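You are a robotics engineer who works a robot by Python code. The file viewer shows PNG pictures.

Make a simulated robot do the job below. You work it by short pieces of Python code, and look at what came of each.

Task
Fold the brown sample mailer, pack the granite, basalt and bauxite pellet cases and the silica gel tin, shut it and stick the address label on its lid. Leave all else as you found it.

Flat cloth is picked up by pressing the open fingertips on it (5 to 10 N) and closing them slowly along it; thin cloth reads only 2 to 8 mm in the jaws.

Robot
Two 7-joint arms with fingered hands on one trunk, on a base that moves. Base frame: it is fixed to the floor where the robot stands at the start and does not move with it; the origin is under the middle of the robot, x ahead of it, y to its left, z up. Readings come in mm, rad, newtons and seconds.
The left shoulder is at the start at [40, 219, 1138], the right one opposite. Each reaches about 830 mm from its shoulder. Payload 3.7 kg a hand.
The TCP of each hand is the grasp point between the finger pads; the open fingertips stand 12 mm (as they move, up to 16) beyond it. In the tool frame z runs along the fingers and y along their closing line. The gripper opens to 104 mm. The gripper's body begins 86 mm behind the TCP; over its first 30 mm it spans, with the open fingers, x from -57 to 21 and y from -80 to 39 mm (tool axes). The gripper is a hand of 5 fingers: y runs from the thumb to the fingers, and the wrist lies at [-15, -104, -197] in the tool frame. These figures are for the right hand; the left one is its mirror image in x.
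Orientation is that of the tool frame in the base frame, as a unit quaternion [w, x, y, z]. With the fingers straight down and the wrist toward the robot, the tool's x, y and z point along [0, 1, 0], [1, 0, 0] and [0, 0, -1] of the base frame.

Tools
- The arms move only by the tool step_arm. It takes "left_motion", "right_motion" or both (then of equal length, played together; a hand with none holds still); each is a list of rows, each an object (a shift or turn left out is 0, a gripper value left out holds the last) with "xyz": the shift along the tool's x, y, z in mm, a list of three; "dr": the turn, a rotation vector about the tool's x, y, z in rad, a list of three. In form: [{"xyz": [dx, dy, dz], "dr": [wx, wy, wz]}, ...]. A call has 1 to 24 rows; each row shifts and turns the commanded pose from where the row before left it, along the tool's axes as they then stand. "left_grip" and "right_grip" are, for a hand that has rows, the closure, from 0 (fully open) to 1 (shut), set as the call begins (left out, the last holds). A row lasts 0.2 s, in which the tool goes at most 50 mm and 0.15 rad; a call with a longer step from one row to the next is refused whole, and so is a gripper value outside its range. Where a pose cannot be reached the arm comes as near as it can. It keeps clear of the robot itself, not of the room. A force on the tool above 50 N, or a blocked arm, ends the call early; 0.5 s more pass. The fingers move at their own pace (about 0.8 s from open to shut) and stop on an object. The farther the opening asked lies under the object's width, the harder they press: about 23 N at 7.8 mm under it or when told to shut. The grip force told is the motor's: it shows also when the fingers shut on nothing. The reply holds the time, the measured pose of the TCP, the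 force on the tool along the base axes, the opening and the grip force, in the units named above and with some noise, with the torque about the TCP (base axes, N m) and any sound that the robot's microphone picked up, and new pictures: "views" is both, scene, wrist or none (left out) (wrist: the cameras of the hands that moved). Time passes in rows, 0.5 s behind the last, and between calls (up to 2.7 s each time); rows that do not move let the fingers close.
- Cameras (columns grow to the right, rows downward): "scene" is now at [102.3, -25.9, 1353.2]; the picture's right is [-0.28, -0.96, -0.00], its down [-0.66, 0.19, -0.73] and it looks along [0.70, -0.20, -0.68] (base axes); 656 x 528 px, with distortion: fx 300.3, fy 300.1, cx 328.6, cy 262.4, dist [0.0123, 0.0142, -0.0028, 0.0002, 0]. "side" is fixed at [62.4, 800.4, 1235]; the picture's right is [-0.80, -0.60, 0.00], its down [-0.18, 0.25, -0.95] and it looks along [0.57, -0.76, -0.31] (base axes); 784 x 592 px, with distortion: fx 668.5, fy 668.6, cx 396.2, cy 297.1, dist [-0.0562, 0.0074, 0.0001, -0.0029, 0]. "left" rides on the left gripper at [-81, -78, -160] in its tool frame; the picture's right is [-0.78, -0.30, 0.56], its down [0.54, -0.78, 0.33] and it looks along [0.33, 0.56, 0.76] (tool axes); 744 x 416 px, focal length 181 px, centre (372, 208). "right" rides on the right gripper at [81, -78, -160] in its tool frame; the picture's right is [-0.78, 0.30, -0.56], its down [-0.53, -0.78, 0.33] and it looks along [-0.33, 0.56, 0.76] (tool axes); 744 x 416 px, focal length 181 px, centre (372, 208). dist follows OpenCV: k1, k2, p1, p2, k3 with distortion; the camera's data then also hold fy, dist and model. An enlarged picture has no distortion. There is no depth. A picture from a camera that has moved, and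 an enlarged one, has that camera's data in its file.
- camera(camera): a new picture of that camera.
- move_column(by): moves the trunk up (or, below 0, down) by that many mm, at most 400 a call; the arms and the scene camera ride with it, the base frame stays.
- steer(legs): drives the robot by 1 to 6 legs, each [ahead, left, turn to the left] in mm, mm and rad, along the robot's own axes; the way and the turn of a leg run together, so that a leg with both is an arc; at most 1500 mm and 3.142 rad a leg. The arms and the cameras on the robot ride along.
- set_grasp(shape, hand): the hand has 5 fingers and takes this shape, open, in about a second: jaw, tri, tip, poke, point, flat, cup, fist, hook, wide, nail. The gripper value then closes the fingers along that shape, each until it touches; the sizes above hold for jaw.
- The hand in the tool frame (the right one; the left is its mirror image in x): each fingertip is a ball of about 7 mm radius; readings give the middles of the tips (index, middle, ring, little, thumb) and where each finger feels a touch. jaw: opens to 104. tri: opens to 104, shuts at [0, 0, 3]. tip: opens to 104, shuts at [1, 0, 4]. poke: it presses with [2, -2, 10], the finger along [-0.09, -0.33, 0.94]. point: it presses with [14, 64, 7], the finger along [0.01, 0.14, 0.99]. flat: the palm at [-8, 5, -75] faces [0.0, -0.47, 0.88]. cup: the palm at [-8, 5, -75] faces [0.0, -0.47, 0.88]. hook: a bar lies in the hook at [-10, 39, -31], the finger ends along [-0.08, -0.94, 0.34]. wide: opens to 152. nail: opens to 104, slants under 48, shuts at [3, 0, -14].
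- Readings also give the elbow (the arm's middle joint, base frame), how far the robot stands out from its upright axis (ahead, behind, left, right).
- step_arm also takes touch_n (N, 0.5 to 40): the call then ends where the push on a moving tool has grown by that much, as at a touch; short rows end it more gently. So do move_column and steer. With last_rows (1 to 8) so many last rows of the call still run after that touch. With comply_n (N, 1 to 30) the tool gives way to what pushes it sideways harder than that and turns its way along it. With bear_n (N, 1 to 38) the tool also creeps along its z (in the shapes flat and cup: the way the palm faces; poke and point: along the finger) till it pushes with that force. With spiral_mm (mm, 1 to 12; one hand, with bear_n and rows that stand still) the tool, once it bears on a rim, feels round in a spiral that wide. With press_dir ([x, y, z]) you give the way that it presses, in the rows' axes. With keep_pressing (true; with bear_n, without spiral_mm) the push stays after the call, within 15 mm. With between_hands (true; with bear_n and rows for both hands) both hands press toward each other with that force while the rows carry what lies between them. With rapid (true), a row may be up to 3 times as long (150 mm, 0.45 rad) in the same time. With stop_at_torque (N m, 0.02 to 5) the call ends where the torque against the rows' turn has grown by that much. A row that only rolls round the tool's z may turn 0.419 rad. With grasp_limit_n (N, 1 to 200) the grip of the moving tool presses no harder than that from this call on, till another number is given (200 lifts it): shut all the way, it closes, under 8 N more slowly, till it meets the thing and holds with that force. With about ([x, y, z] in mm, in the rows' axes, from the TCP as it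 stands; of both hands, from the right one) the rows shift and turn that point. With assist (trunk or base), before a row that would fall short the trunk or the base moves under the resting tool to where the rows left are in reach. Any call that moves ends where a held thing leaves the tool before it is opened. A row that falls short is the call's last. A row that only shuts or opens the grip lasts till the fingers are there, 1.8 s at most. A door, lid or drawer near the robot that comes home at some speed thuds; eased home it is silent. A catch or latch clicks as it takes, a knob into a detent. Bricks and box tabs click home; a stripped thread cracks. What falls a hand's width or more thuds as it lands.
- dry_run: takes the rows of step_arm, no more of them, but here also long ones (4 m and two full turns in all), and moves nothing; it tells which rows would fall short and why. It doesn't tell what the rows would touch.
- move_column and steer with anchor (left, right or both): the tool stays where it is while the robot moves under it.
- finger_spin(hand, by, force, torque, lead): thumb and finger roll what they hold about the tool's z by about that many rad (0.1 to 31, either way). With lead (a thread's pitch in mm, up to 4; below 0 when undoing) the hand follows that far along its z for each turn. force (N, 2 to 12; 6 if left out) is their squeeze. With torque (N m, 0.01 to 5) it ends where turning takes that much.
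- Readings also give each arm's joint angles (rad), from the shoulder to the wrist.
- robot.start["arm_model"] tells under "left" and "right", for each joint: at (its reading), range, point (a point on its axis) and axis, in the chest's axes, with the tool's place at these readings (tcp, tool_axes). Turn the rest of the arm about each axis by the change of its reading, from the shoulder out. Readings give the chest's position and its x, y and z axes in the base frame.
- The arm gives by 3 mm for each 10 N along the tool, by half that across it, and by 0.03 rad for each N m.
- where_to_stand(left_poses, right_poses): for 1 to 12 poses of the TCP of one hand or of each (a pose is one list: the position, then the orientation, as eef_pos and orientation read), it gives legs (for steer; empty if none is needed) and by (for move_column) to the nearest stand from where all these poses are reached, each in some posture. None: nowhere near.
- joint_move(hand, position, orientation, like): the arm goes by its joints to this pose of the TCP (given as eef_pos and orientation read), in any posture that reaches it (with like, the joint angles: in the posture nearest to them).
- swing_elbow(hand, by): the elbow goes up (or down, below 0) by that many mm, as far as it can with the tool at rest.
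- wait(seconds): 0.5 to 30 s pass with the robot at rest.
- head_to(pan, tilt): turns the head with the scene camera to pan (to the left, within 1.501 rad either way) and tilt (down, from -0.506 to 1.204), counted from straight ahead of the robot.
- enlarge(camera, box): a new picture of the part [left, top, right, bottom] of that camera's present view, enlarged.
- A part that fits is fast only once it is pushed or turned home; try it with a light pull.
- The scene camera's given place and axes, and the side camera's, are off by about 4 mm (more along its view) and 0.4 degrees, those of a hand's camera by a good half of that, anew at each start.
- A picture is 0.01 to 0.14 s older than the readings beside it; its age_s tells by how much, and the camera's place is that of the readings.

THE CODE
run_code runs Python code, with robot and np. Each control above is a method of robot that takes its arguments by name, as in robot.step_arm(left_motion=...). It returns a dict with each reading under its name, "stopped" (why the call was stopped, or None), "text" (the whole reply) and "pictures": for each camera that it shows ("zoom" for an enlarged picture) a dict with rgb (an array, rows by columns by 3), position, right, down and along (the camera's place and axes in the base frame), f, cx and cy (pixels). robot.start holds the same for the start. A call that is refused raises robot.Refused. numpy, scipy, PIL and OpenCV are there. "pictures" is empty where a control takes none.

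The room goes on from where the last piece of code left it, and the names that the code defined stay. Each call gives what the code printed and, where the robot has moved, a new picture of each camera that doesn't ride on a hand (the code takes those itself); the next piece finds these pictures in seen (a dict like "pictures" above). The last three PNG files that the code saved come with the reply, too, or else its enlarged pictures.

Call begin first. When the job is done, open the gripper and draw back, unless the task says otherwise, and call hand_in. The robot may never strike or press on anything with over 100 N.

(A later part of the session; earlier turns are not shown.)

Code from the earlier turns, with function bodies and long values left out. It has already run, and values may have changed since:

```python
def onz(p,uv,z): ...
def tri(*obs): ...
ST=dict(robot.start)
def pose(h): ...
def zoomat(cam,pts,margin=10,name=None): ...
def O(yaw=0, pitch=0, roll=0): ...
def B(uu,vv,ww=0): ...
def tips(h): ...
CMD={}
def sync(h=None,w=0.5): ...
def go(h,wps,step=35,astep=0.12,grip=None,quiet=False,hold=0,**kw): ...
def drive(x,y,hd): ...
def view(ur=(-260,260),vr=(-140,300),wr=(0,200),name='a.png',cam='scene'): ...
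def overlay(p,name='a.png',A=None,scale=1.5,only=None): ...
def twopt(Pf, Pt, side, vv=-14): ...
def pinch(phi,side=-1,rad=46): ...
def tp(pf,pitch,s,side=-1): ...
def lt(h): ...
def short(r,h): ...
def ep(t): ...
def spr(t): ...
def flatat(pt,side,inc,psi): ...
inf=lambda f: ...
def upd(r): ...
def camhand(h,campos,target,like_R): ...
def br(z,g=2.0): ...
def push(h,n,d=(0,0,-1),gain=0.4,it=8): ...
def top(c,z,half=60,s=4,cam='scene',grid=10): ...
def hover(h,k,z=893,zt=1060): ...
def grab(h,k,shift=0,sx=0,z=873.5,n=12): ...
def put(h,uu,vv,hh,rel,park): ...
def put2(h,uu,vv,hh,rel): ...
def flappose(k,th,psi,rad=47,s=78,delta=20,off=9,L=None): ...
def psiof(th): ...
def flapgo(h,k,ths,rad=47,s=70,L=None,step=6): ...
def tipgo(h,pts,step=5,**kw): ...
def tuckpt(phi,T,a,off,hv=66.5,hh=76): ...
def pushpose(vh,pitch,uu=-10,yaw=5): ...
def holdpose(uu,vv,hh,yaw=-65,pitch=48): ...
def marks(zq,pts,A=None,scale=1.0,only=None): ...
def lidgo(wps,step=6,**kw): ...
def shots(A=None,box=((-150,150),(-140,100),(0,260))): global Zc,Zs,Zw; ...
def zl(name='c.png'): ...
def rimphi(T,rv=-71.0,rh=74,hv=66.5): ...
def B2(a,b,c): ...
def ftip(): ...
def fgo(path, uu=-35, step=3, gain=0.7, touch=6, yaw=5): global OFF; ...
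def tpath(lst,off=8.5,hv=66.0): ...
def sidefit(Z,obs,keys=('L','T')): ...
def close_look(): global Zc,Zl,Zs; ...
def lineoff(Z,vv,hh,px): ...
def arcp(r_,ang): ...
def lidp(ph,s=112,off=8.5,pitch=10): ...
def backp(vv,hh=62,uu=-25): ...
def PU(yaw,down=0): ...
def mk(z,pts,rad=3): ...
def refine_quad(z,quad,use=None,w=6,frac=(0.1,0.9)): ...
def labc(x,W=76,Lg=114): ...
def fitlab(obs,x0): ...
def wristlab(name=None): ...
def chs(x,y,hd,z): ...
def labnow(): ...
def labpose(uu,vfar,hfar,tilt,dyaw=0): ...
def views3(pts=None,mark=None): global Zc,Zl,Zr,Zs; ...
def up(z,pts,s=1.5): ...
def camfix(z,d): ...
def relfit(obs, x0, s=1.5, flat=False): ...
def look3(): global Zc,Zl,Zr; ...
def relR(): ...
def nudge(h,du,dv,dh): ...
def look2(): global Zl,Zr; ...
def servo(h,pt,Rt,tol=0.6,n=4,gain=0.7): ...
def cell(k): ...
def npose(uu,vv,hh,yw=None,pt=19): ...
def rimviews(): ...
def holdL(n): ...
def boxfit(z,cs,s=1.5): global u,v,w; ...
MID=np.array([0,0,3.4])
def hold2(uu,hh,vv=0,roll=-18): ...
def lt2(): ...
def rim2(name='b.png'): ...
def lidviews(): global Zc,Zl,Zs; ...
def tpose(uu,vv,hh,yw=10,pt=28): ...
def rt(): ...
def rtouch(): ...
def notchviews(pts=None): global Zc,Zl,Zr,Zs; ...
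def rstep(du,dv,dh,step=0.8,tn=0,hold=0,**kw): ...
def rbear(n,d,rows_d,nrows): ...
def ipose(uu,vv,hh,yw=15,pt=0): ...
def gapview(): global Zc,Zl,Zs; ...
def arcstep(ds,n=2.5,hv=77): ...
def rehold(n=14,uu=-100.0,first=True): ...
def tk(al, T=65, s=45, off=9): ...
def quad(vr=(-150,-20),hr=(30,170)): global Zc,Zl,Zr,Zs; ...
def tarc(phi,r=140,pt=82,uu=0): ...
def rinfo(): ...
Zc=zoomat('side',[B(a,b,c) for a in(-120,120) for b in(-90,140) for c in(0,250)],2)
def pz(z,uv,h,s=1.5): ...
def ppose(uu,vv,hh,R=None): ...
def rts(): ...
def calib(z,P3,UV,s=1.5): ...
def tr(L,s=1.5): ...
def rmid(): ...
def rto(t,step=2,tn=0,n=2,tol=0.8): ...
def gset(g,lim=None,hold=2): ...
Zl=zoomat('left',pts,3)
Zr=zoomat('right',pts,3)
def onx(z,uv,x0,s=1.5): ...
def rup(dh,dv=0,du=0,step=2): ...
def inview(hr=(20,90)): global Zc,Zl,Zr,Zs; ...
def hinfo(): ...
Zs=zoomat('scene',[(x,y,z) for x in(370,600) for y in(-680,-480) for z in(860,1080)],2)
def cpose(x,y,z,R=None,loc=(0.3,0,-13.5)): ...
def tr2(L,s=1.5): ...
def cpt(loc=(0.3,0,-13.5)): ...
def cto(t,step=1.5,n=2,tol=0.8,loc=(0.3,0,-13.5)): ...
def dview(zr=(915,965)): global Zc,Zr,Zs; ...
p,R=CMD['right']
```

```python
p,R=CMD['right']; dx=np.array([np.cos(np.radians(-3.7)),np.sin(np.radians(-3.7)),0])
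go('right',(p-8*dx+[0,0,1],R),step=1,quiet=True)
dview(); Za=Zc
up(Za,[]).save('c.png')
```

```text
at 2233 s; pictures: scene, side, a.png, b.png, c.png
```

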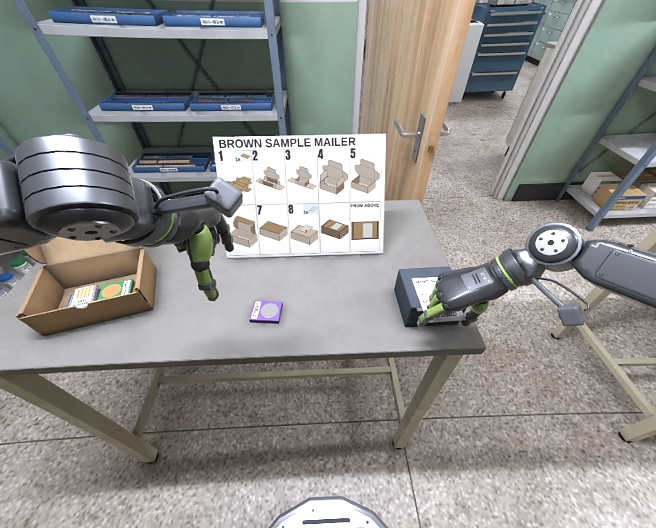

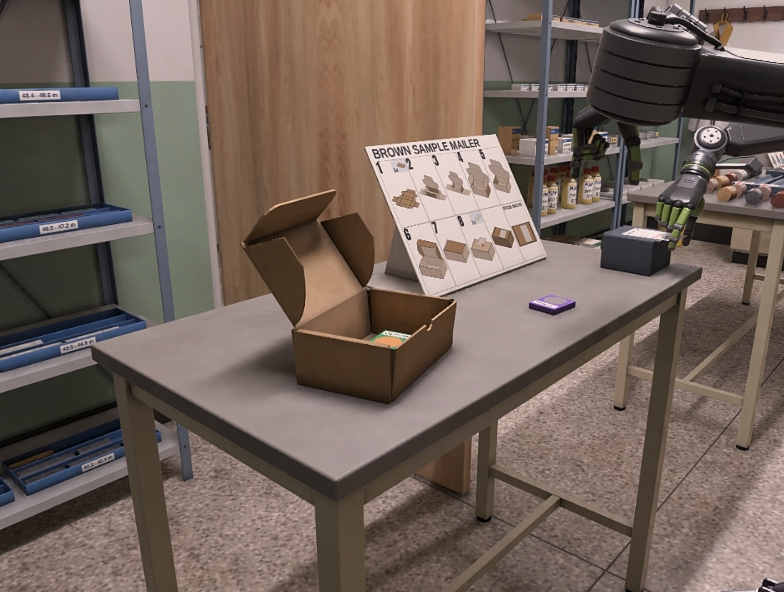

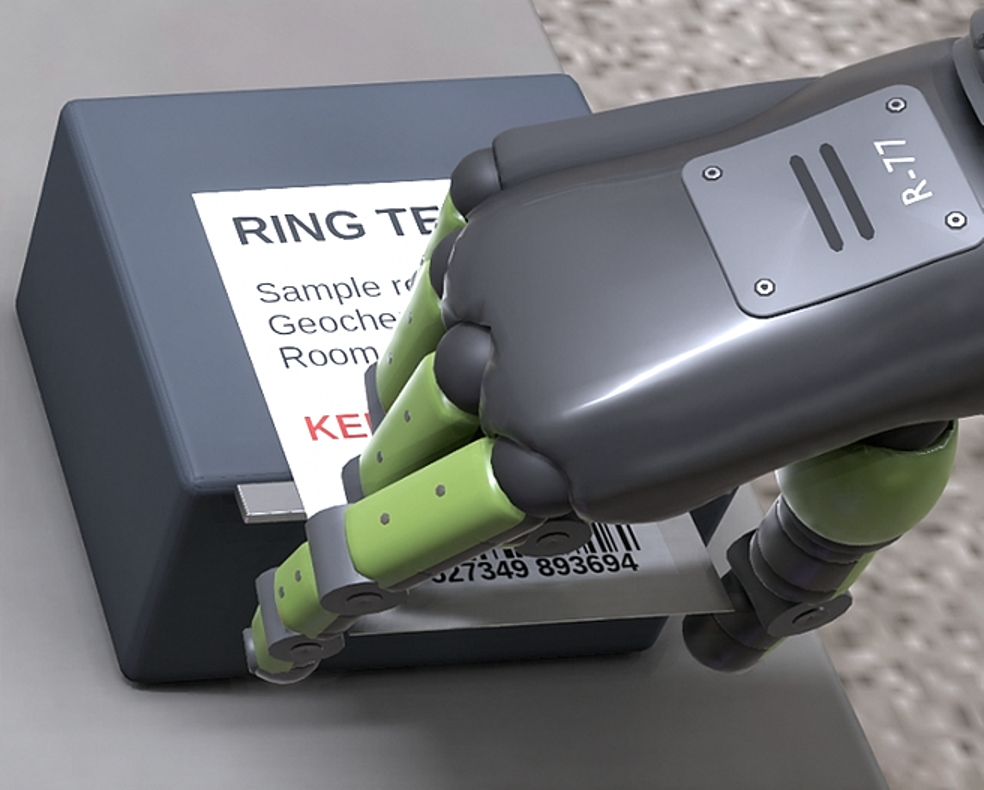

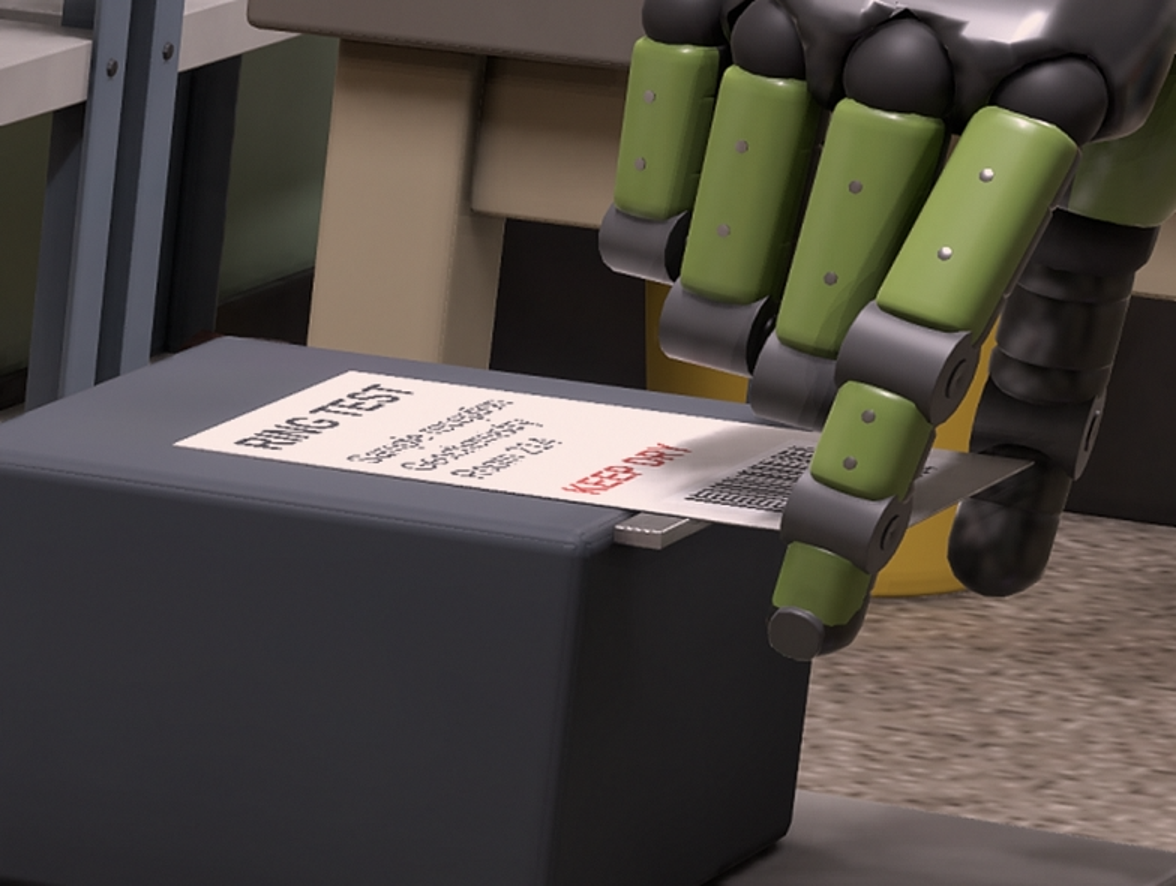

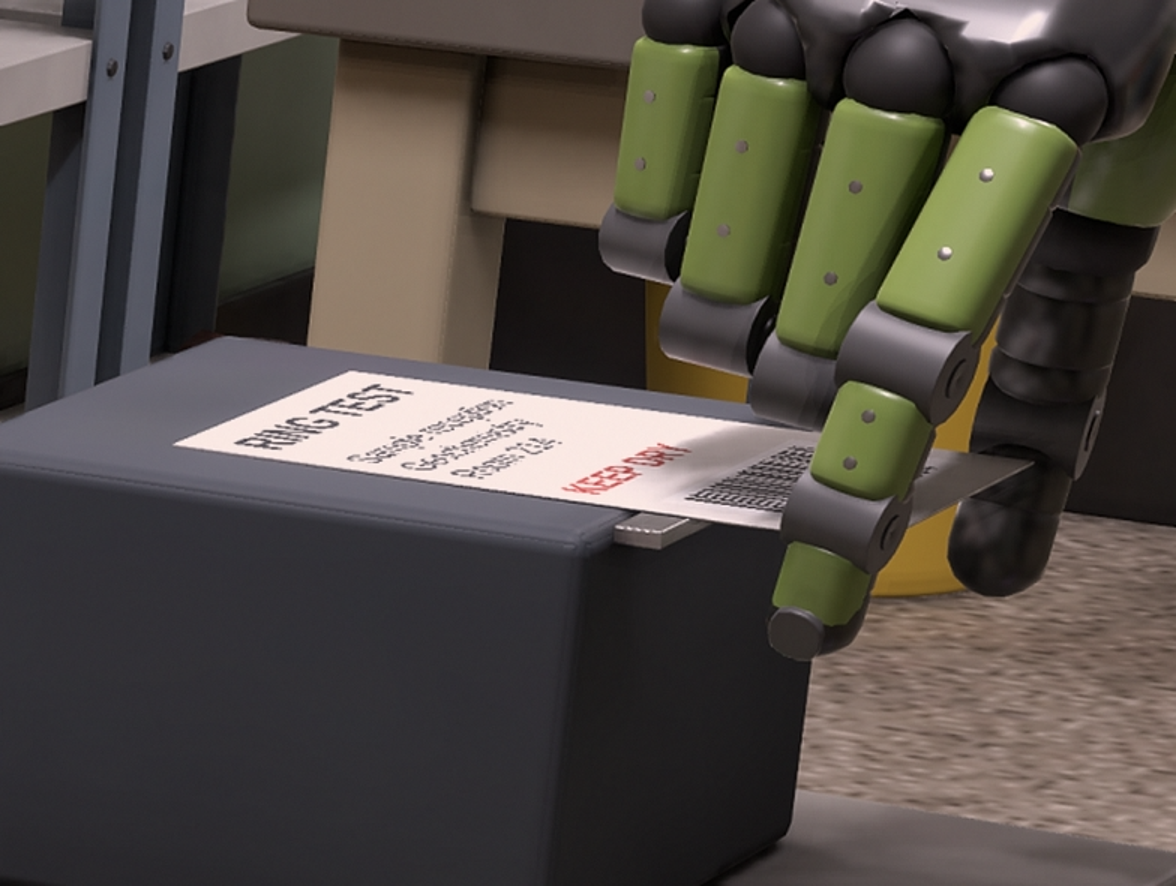

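```python
p,R=CMD['right']
go('right',(p-22*dx+[0,0,3],R),step=2.5,quiet=True); p,R=CMD['right']
go('right',[(p+[0,0,50],R),(np.array([420,-560,1090.]),O(70,0,0))],step=14,astep=0.06,quiet=True)
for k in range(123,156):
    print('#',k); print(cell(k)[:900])
```

```text
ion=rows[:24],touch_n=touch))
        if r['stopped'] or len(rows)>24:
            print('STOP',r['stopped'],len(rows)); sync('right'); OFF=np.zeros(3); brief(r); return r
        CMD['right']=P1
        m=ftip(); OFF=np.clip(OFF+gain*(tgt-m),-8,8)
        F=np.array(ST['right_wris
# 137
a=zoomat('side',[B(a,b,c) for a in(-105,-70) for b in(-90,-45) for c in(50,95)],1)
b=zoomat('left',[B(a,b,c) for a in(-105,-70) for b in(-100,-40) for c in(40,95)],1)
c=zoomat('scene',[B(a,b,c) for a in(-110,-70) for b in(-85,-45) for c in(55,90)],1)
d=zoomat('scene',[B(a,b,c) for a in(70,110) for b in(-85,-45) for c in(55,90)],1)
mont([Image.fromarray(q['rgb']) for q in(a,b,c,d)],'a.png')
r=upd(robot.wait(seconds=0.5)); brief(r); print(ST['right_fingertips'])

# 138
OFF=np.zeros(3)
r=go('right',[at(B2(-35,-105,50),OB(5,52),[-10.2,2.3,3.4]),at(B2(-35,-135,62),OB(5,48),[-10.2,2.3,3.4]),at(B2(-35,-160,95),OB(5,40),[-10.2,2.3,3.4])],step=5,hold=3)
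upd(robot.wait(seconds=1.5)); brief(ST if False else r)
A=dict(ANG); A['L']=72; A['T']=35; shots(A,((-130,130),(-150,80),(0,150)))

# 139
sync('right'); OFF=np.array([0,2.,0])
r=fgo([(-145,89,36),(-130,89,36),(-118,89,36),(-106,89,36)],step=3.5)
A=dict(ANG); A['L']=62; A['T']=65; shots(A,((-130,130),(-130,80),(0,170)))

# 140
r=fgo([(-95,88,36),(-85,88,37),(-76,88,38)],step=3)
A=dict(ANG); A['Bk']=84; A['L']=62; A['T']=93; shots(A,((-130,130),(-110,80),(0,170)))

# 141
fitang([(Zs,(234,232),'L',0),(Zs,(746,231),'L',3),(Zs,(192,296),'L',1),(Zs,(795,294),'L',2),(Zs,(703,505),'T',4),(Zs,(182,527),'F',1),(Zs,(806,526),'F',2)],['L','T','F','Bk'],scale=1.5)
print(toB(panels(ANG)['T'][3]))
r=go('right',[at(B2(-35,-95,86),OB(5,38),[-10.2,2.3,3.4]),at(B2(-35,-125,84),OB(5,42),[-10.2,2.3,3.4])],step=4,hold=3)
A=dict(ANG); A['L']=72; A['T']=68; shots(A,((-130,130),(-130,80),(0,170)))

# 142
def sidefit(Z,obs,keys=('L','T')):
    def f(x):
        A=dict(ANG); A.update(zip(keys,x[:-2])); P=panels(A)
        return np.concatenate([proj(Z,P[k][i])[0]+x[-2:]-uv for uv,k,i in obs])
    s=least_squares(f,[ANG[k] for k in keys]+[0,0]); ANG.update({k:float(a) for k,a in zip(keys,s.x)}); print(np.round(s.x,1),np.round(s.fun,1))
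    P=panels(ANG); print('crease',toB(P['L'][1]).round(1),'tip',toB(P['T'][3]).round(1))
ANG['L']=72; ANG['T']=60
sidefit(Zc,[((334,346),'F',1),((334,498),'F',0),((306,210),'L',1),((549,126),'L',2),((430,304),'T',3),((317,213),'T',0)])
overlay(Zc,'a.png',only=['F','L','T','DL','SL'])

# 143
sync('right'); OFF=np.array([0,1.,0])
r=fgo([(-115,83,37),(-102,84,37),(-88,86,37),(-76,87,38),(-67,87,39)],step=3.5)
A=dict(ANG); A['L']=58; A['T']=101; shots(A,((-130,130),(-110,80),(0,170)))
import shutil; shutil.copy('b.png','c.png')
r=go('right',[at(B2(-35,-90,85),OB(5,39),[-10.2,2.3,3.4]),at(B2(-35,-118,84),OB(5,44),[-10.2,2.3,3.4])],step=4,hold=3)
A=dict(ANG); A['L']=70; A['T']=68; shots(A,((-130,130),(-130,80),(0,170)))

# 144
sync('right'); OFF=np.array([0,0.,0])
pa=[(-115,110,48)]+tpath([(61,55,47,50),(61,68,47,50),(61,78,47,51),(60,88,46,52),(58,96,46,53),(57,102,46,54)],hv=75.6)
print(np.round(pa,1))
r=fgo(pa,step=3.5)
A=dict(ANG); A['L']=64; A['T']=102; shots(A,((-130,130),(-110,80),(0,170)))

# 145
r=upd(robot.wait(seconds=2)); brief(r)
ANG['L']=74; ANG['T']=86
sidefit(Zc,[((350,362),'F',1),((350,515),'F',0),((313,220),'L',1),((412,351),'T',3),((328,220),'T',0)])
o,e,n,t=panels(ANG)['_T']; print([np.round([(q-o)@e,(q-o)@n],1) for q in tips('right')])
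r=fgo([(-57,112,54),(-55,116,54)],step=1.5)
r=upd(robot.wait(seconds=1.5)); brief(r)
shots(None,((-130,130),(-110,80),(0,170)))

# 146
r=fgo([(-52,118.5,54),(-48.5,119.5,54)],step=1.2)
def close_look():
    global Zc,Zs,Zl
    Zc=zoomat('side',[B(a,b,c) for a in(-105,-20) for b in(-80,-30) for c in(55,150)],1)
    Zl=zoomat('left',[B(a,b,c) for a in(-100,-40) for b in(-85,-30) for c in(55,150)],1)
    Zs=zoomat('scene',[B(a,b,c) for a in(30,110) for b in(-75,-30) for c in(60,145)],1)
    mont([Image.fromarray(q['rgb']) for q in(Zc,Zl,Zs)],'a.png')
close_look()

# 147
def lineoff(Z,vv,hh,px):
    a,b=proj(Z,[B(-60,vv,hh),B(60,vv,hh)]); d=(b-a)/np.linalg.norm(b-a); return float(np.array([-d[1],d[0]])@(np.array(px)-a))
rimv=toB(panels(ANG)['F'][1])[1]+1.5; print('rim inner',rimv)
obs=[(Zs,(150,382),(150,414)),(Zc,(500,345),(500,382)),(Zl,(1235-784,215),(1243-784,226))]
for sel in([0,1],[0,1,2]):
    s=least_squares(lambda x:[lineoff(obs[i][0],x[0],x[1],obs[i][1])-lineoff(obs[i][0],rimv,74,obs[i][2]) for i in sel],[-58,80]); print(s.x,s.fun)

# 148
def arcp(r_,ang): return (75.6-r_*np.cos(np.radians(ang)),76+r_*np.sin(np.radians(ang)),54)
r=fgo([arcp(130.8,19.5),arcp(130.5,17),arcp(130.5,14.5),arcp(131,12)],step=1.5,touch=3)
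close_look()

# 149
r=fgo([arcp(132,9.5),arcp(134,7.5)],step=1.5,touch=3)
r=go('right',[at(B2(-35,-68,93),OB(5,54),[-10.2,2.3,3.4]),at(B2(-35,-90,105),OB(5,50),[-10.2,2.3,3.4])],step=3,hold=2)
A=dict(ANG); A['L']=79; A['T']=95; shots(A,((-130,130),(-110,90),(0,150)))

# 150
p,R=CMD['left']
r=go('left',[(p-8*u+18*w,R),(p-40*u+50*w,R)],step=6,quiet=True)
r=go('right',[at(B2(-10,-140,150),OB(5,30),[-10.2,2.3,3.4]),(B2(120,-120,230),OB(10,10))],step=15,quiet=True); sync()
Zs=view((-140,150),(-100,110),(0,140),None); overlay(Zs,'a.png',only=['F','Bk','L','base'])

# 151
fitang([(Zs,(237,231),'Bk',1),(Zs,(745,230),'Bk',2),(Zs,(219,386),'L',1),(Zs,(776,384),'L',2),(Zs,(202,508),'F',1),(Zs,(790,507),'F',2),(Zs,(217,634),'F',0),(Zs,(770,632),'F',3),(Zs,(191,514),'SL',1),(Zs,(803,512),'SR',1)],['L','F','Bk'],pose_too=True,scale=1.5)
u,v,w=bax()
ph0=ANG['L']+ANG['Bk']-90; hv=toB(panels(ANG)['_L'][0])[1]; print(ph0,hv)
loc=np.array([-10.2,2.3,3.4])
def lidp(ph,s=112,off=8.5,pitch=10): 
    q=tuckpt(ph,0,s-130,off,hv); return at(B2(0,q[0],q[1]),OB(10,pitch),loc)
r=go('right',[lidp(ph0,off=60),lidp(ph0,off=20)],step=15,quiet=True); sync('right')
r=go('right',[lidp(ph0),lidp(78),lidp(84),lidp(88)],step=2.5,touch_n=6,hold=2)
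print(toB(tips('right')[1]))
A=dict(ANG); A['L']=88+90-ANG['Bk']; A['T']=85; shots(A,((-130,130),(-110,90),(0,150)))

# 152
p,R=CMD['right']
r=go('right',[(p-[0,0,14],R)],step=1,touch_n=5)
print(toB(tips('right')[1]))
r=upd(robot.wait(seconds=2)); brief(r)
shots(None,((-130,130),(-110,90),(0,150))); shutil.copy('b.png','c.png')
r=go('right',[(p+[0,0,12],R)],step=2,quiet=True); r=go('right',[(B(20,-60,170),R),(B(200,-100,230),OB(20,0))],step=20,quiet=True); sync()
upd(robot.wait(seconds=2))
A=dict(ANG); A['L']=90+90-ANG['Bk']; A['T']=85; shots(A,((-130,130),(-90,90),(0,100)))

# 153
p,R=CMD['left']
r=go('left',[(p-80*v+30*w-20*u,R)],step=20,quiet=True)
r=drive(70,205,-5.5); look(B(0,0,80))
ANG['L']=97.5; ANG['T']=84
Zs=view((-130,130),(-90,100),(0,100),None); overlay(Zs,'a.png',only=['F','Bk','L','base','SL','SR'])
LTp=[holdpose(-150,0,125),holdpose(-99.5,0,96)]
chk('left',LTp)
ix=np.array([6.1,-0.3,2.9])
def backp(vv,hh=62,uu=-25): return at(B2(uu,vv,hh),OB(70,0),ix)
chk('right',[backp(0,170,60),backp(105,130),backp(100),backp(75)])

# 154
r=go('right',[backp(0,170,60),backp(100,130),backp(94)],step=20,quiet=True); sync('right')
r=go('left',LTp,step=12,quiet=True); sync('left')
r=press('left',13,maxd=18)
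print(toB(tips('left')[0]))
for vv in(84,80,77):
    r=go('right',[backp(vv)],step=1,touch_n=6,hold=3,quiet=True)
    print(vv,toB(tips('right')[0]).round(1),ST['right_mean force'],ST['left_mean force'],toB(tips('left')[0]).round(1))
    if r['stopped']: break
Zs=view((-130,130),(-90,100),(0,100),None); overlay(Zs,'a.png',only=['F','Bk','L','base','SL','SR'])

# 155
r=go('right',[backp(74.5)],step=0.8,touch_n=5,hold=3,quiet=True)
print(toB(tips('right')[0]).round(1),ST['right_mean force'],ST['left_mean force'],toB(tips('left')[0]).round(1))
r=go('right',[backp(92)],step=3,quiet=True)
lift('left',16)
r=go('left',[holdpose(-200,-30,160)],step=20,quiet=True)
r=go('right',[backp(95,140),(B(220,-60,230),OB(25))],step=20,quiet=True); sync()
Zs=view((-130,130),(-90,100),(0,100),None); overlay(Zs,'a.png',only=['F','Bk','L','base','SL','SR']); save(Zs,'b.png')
at 2238 s; pictures: scene, side
```

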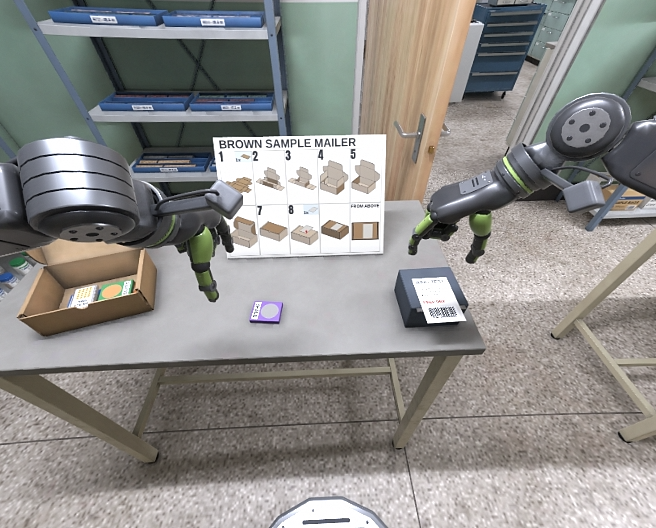

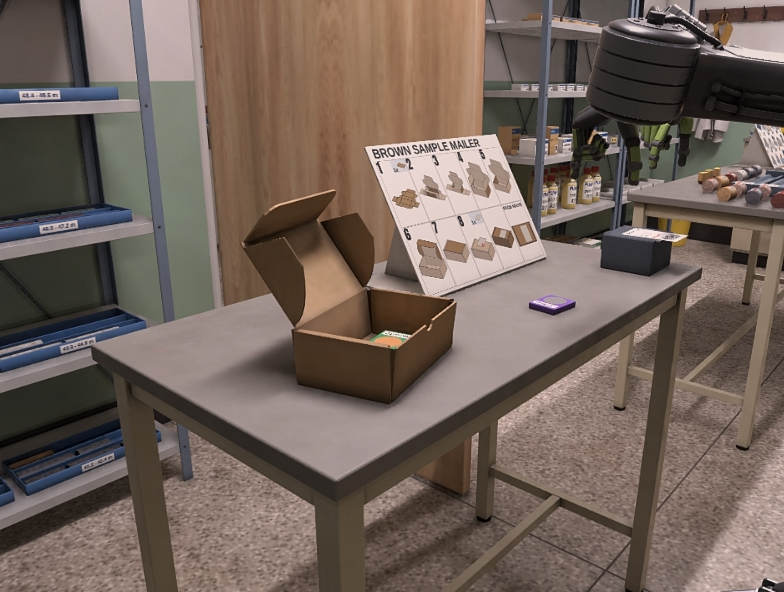

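```python
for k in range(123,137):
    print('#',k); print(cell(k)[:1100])
Zs=zoomat('scene',[(x,y,z) for x in(370,510) for y in(-660,-540) for z in(925,945)],2); up(Zs,[]).save('a.png'); ZP=Zs
```

```text
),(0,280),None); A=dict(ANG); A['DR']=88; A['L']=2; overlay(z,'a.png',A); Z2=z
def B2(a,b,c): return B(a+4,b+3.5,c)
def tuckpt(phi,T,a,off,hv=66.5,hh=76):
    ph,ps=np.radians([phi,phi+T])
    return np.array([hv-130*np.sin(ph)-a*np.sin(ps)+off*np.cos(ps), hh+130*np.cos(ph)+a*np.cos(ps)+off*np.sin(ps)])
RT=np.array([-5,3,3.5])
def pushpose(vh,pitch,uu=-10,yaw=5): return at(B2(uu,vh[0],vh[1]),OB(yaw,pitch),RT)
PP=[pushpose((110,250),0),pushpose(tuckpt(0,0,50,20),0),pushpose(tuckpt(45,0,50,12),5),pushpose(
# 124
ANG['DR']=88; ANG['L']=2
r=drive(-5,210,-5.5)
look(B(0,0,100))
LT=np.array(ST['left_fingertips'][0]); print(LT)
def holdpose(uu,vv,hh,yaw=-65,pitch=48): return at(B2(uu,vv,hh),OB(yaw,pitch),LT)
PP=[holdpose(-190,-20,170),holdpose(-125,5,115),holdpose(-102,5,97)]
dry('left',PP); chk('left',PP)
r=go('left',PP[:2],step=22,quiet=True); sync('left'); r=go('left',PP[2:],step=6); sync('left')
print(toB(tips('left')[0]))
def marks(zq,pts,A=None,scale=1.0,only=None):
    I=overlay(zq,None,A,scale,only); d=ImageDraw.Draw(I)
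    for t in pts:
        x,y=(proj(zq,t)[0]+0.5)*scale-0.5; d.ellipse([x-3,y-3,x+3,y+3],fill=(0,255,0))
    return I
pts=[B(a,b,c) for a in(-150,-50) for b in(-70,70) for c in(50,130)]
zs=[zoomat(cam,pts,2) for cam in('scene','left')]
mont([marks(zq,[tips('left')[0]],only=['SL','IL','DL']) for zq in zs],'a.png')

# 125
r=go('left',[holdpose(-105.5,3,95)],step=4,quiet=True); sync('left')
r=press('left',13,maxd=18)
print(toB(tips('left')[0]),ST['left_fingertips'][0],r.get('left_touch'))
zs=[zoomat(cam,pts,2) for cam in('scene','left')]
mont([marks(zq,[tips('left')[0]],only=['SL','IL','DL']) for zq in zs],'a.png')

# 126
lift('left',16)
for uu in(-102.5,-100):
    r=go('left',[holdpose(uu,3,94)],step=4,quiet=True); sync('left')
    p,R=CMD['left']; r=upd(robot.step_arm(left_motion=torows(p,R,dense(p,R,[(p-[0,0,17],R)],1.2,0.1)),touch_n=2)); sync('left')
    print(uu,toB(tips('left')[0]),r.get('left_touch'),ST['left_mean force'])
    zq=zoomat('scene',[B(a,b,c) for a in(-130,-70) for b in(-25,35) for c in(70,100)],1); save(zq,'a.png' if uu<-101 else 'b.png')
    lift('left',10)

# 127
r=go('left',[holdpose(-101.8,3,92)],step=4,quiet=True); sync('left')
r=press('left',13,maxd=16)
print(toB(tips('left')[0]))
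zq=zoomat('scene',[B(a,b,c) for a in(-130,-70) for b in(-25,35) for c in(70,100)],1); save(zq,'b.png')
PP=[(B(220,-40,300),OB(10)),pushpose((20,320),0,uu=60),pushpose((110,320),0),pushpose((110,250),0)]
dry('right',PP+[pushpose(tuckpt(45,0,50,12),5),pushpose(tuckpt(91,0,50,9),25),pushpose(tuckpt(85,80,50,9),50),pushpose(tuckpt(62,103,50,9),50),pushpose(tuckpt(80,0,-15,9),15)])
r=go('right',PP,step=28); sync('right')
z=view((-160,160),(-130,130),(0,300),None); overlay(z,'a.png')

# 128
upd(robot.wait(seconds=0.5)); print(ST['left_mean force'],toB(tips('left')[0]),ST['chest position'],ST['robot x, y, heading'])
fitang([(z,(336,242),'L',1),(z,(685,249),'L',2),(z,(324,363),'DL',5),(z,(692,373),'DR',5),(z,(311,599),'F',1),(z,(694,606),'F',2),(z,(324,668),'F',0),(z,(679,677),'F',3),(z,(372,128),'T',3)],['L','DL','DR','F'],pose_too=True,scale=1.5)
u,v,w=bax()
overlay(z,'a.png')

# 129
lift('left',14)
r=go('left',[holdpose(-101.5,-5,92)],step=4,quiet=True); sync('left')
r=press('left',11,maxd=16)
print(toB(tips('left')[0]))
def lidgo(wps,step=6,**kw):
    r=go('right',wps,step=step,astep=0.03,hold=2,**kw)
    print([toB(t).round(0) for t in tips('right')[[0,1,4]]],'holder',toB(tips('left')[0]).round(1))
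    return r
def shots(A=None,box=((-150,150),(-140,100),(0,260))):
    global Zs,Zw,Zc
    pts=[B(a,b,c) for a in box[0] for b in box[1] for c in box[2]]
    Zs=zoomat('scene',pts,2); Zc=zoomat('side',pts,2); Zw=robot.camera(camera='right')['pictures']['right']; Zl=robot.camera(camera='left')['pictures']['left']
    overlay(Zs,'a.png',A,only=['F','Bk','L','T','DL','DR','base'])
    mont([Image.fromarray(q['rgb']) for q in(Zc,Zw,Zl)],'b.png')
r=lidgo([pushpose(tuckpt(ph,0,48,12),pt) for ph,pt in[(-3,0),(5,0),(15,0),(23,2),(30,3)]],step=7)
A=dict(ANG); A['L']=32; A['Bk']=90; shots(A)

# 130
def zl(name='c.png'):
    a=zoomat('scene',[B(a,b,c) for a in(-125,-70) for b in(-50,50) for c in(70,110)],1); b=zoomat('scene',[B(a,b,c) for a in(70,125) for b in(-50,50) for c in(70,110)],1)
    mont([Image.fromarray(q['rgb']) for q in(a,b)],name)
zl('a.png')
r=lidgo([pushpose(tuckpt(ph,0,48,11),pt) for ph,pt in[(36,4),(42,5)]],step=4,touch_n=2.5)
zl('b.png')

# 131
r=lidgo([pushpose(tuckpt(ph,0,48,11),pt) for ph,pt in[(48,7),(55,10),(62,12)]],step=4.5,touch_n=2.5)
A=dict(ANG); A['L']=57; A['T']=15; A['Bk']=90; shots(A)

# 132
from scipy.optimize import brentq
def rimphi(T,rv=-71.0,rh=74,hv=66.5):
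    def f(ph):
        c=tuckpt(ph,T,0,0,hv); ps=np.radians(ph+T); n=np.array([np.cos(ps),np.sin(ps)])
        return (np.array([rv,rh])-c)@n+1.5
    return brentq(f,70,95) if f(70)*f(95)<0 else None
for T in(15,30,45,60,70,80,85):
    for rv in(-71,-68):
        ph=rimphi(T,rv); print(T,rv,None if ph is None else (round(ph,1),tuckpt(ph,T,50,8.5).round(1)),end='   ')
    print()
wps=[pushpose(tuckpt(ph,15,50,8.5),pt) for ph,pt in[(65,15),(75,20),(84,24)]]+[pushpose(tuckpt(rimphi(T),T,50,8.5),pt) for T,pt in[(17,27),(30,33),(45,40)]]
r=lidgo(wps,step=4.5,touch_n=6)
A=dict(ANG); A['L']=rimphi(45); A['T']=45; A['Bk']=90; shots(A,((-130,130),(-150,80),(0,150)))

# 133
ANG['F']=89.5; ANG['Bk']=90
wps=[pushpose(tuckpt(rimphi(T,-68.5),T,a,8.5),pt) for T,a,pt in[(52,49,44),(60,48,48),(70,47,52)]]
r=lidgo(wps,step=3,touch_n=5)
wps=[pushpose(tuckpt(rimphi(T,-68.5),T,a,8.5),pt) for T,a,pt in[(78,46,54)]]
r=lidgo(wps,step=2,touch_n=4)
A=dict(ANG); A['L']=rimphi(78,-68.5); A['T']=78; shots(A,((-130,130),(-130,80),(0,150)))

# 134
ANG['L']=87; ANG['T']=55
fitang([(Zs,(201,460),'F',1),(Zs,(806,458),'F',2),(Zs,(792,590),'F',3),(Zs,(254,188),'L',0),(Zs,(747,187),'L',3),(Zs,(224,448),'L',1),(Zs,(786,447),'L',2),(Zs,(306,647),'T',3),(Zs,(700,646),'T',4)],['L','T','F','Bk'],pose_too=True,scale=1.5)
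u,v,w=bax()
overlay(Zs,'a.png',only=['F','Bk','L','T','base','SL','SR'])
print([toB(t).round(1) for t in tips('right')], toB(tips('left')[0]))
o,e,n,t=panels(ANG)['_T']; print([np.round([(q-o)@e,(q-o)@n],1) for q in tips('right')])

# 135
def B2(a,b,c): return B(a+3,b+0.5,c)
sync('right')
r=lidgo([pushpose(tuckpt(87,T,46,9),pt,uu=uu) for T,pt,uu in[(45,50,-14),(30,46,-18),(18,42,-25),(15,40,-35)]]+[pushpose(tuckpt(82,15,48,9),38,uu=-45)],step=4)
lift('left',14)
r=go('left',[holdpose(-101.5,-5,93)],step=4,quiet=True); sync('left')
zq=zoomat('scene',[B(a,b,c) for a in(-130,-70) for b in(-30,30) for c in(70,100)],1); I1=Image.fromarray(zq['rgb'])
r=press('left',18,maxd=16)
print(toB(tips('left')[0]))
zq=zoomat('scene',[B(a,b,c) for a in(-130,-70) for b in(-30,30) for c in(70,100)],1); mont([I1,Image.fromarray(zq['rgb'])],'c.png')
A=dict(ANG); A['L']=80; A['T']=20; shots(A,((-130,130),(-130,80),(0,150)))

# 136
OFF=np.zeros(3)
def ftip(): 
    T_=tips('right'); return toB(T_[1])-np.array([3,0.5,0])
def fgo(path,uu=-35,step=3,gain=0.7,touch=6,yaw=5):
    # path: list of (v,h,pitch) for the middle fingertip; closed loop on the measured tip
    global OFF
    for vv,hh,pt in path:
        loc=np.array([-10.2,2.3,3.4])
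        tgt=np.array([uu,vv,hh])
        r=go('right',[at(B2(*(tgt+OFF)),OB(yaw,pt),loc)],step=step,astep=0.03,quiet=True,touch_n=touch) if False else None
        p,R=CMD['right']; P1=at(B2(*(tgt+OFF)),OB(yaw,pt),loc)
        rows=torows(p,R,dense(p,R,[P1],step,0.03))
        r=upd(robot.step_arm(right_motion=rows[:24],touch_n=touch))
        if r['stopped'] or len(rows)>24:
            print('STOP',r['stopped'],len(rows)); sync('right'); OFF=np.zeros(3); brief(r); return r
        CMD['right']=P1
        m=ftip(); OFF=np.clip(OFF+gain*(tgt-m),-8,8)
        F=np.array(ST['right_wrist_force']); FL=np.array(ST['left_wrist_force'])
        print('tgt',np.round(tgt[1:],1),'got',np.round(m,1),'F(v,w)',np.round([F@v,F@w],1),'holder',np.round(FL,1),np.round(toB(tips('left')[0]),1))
at 2238 s; pictures: a.png
```

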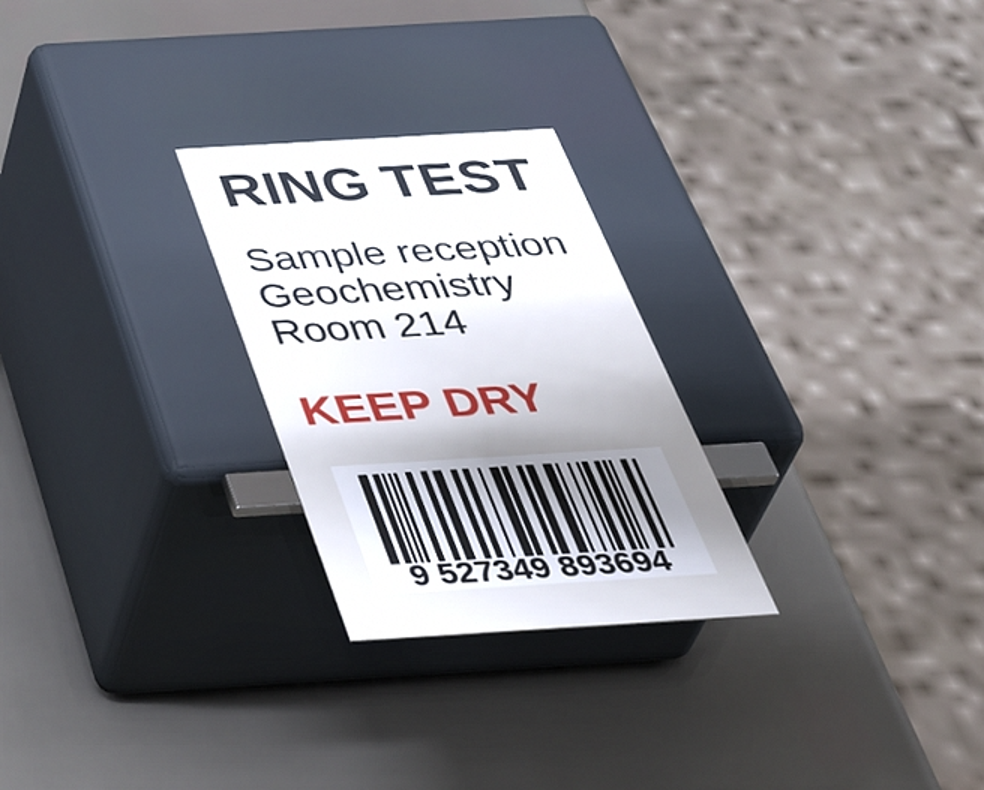

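```python
PARK=np.array([onz(ZP,(np.array(uv)+.5)/1.5-.5,936.4) for uv in [(779,613),(351,641),(176,149),(554,128)]]); print(np.round(PARK,1))
go('right',[(np.array([430,-540,1110.]),O(35,0,0))],step=20,astep=0.08,quiet=True); print(ST['right_joint angles'])
drive(-12,150,-5.33)
drive(55,180,4)
upd(robot.set_grasp(shape='jaw',hand='right')); sync()
go('right',[(None,None)],grip=0.0,grasp_limit_n=200,quiet=True)
Zs=view((-125,125),(-90,160),(0,250),name=None); overlay(Zs,'a.png',only=['F','Bk','L','T','DL','DR'])
print(pose('left')[0],pose('right')[0],ST['right_fingertips'])
```

```text
[[ 380.9 -633.4  936.4]
 [ 385.2 -557.3  936.4]
 [ 499.2 -564.3  936.4]
 [ 494.7 -640.4  936.4]]
[1.791, 1.045, -1.518, 1.974, 1.606, -1.117, 0.262]
L p=[ 427.4  249.  1102.5] F=[-0.1 -0.1 -0.5] gap=83.4 gf=0.2 | R p=[ 434.4  -80.4 1109.4] F=[ 0.  -0.8  0.3] gap=73.5 gf=0.1 |  
[-14.6, 145.0, -0.095] [-12.6, 143.0, 1212.7] [525.0, 306.0, 523.0, 553.0]
L p=[ 471.4  356.5 1100.2] F=[0.8 0.6 0.6] gap=83.4 gf=0.0 | R p=[ 534.7   33.4 1109.7] F=[1.1 0.2 0.2] gap=73.5 gf=0.0 |  
[54.6, 183.4, 0.077] [56.7, 180.8, 1211.2] [526.0, 306.0, 525.0, 551.0]
[ 471.1  356.3 1100.6] [ 534.5   33.  1110. ] [[6.0, 57.2, 3.1], [-10.2, 58.8, 3.2], [-27.9, 59.6, -0.7], [-43.4, 56.6, -18.9], [-0.2, -59.2, 2.4]]
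at 2248 s; pictures: scene, side, a.png
```

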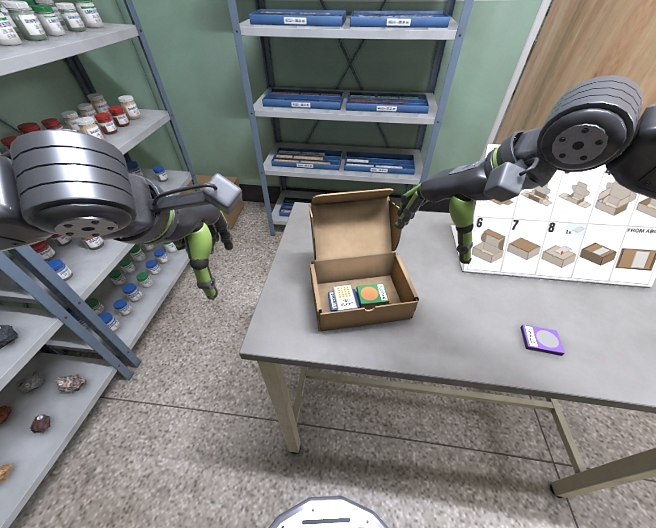

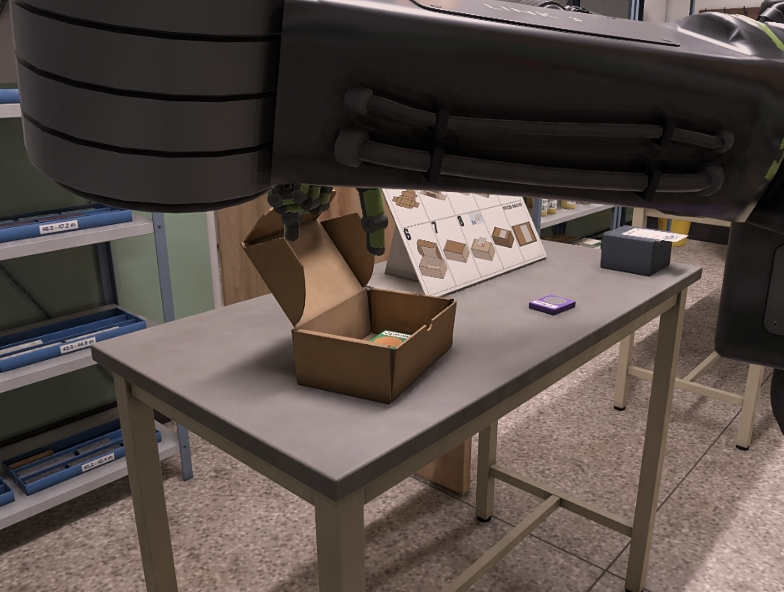

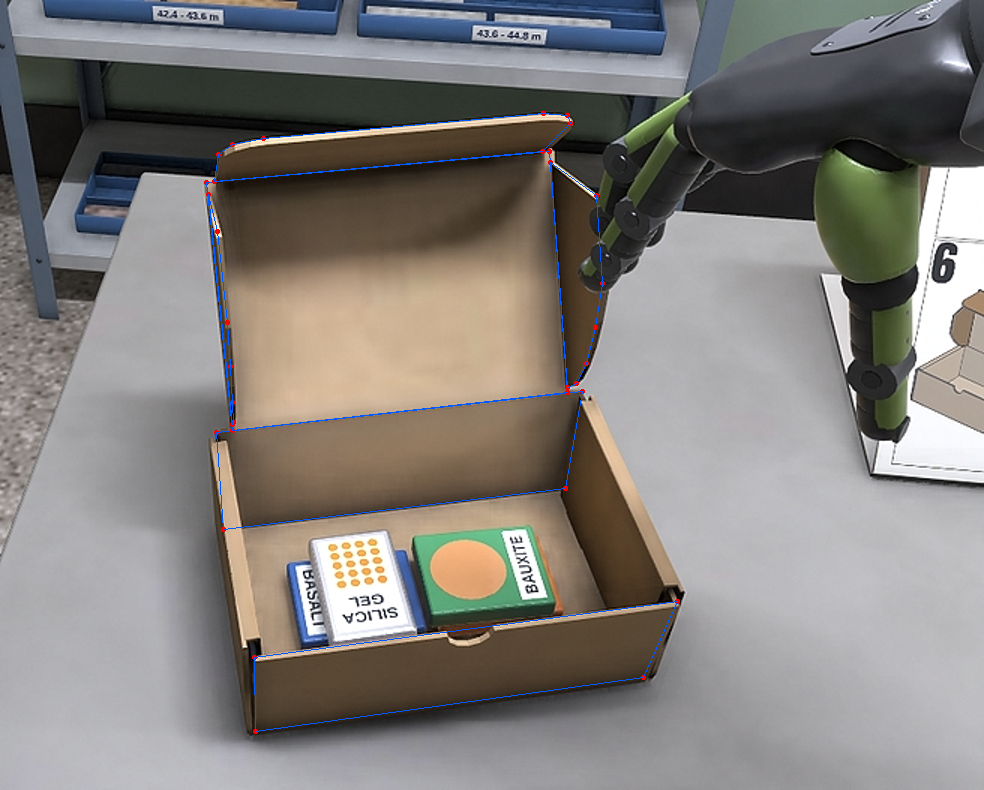

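```python
print(MID, ST['left_fingertips'], ST['left_shape'])
go('left',[hold2(-150,150,roll=-15),hold2(-104,110,roll=-22)],step=16,astep=0.06,quiet=True); sync('left')
go('left',[hold2(-100,90,roll=-22)],step=4,quiet=True); sync('left')
print(lt2())
def rim3():
    global Zs,Zl,Zc
    pts=[B(a,b,c) for a in(-130,-70) for b in(-70,70) for c in(70,100)]
    Zs,Zl,Zc=[zoomat(c,pts,1) for c in('scene','left','side')]
    up(Zs,[]).save('a.png'); up(Zl,[]).save('b.png'); up(Zc,[]).save('c.png')
rim3()
```

```text
[0.  0.  3.4] [[0.3, 48.0, 4.7], [8.9, -3.5, -47.4], [24.8, -6.8, -55.8], [36.1, -7.8, -62.2], [0.3, -49.9, 2.4]] tip
[[-96.   49.7  89. ]
 [-96.7 -48.2  91.6]]
at 2255 s; pictures: scene, side, a.png, b.png, c.png
```

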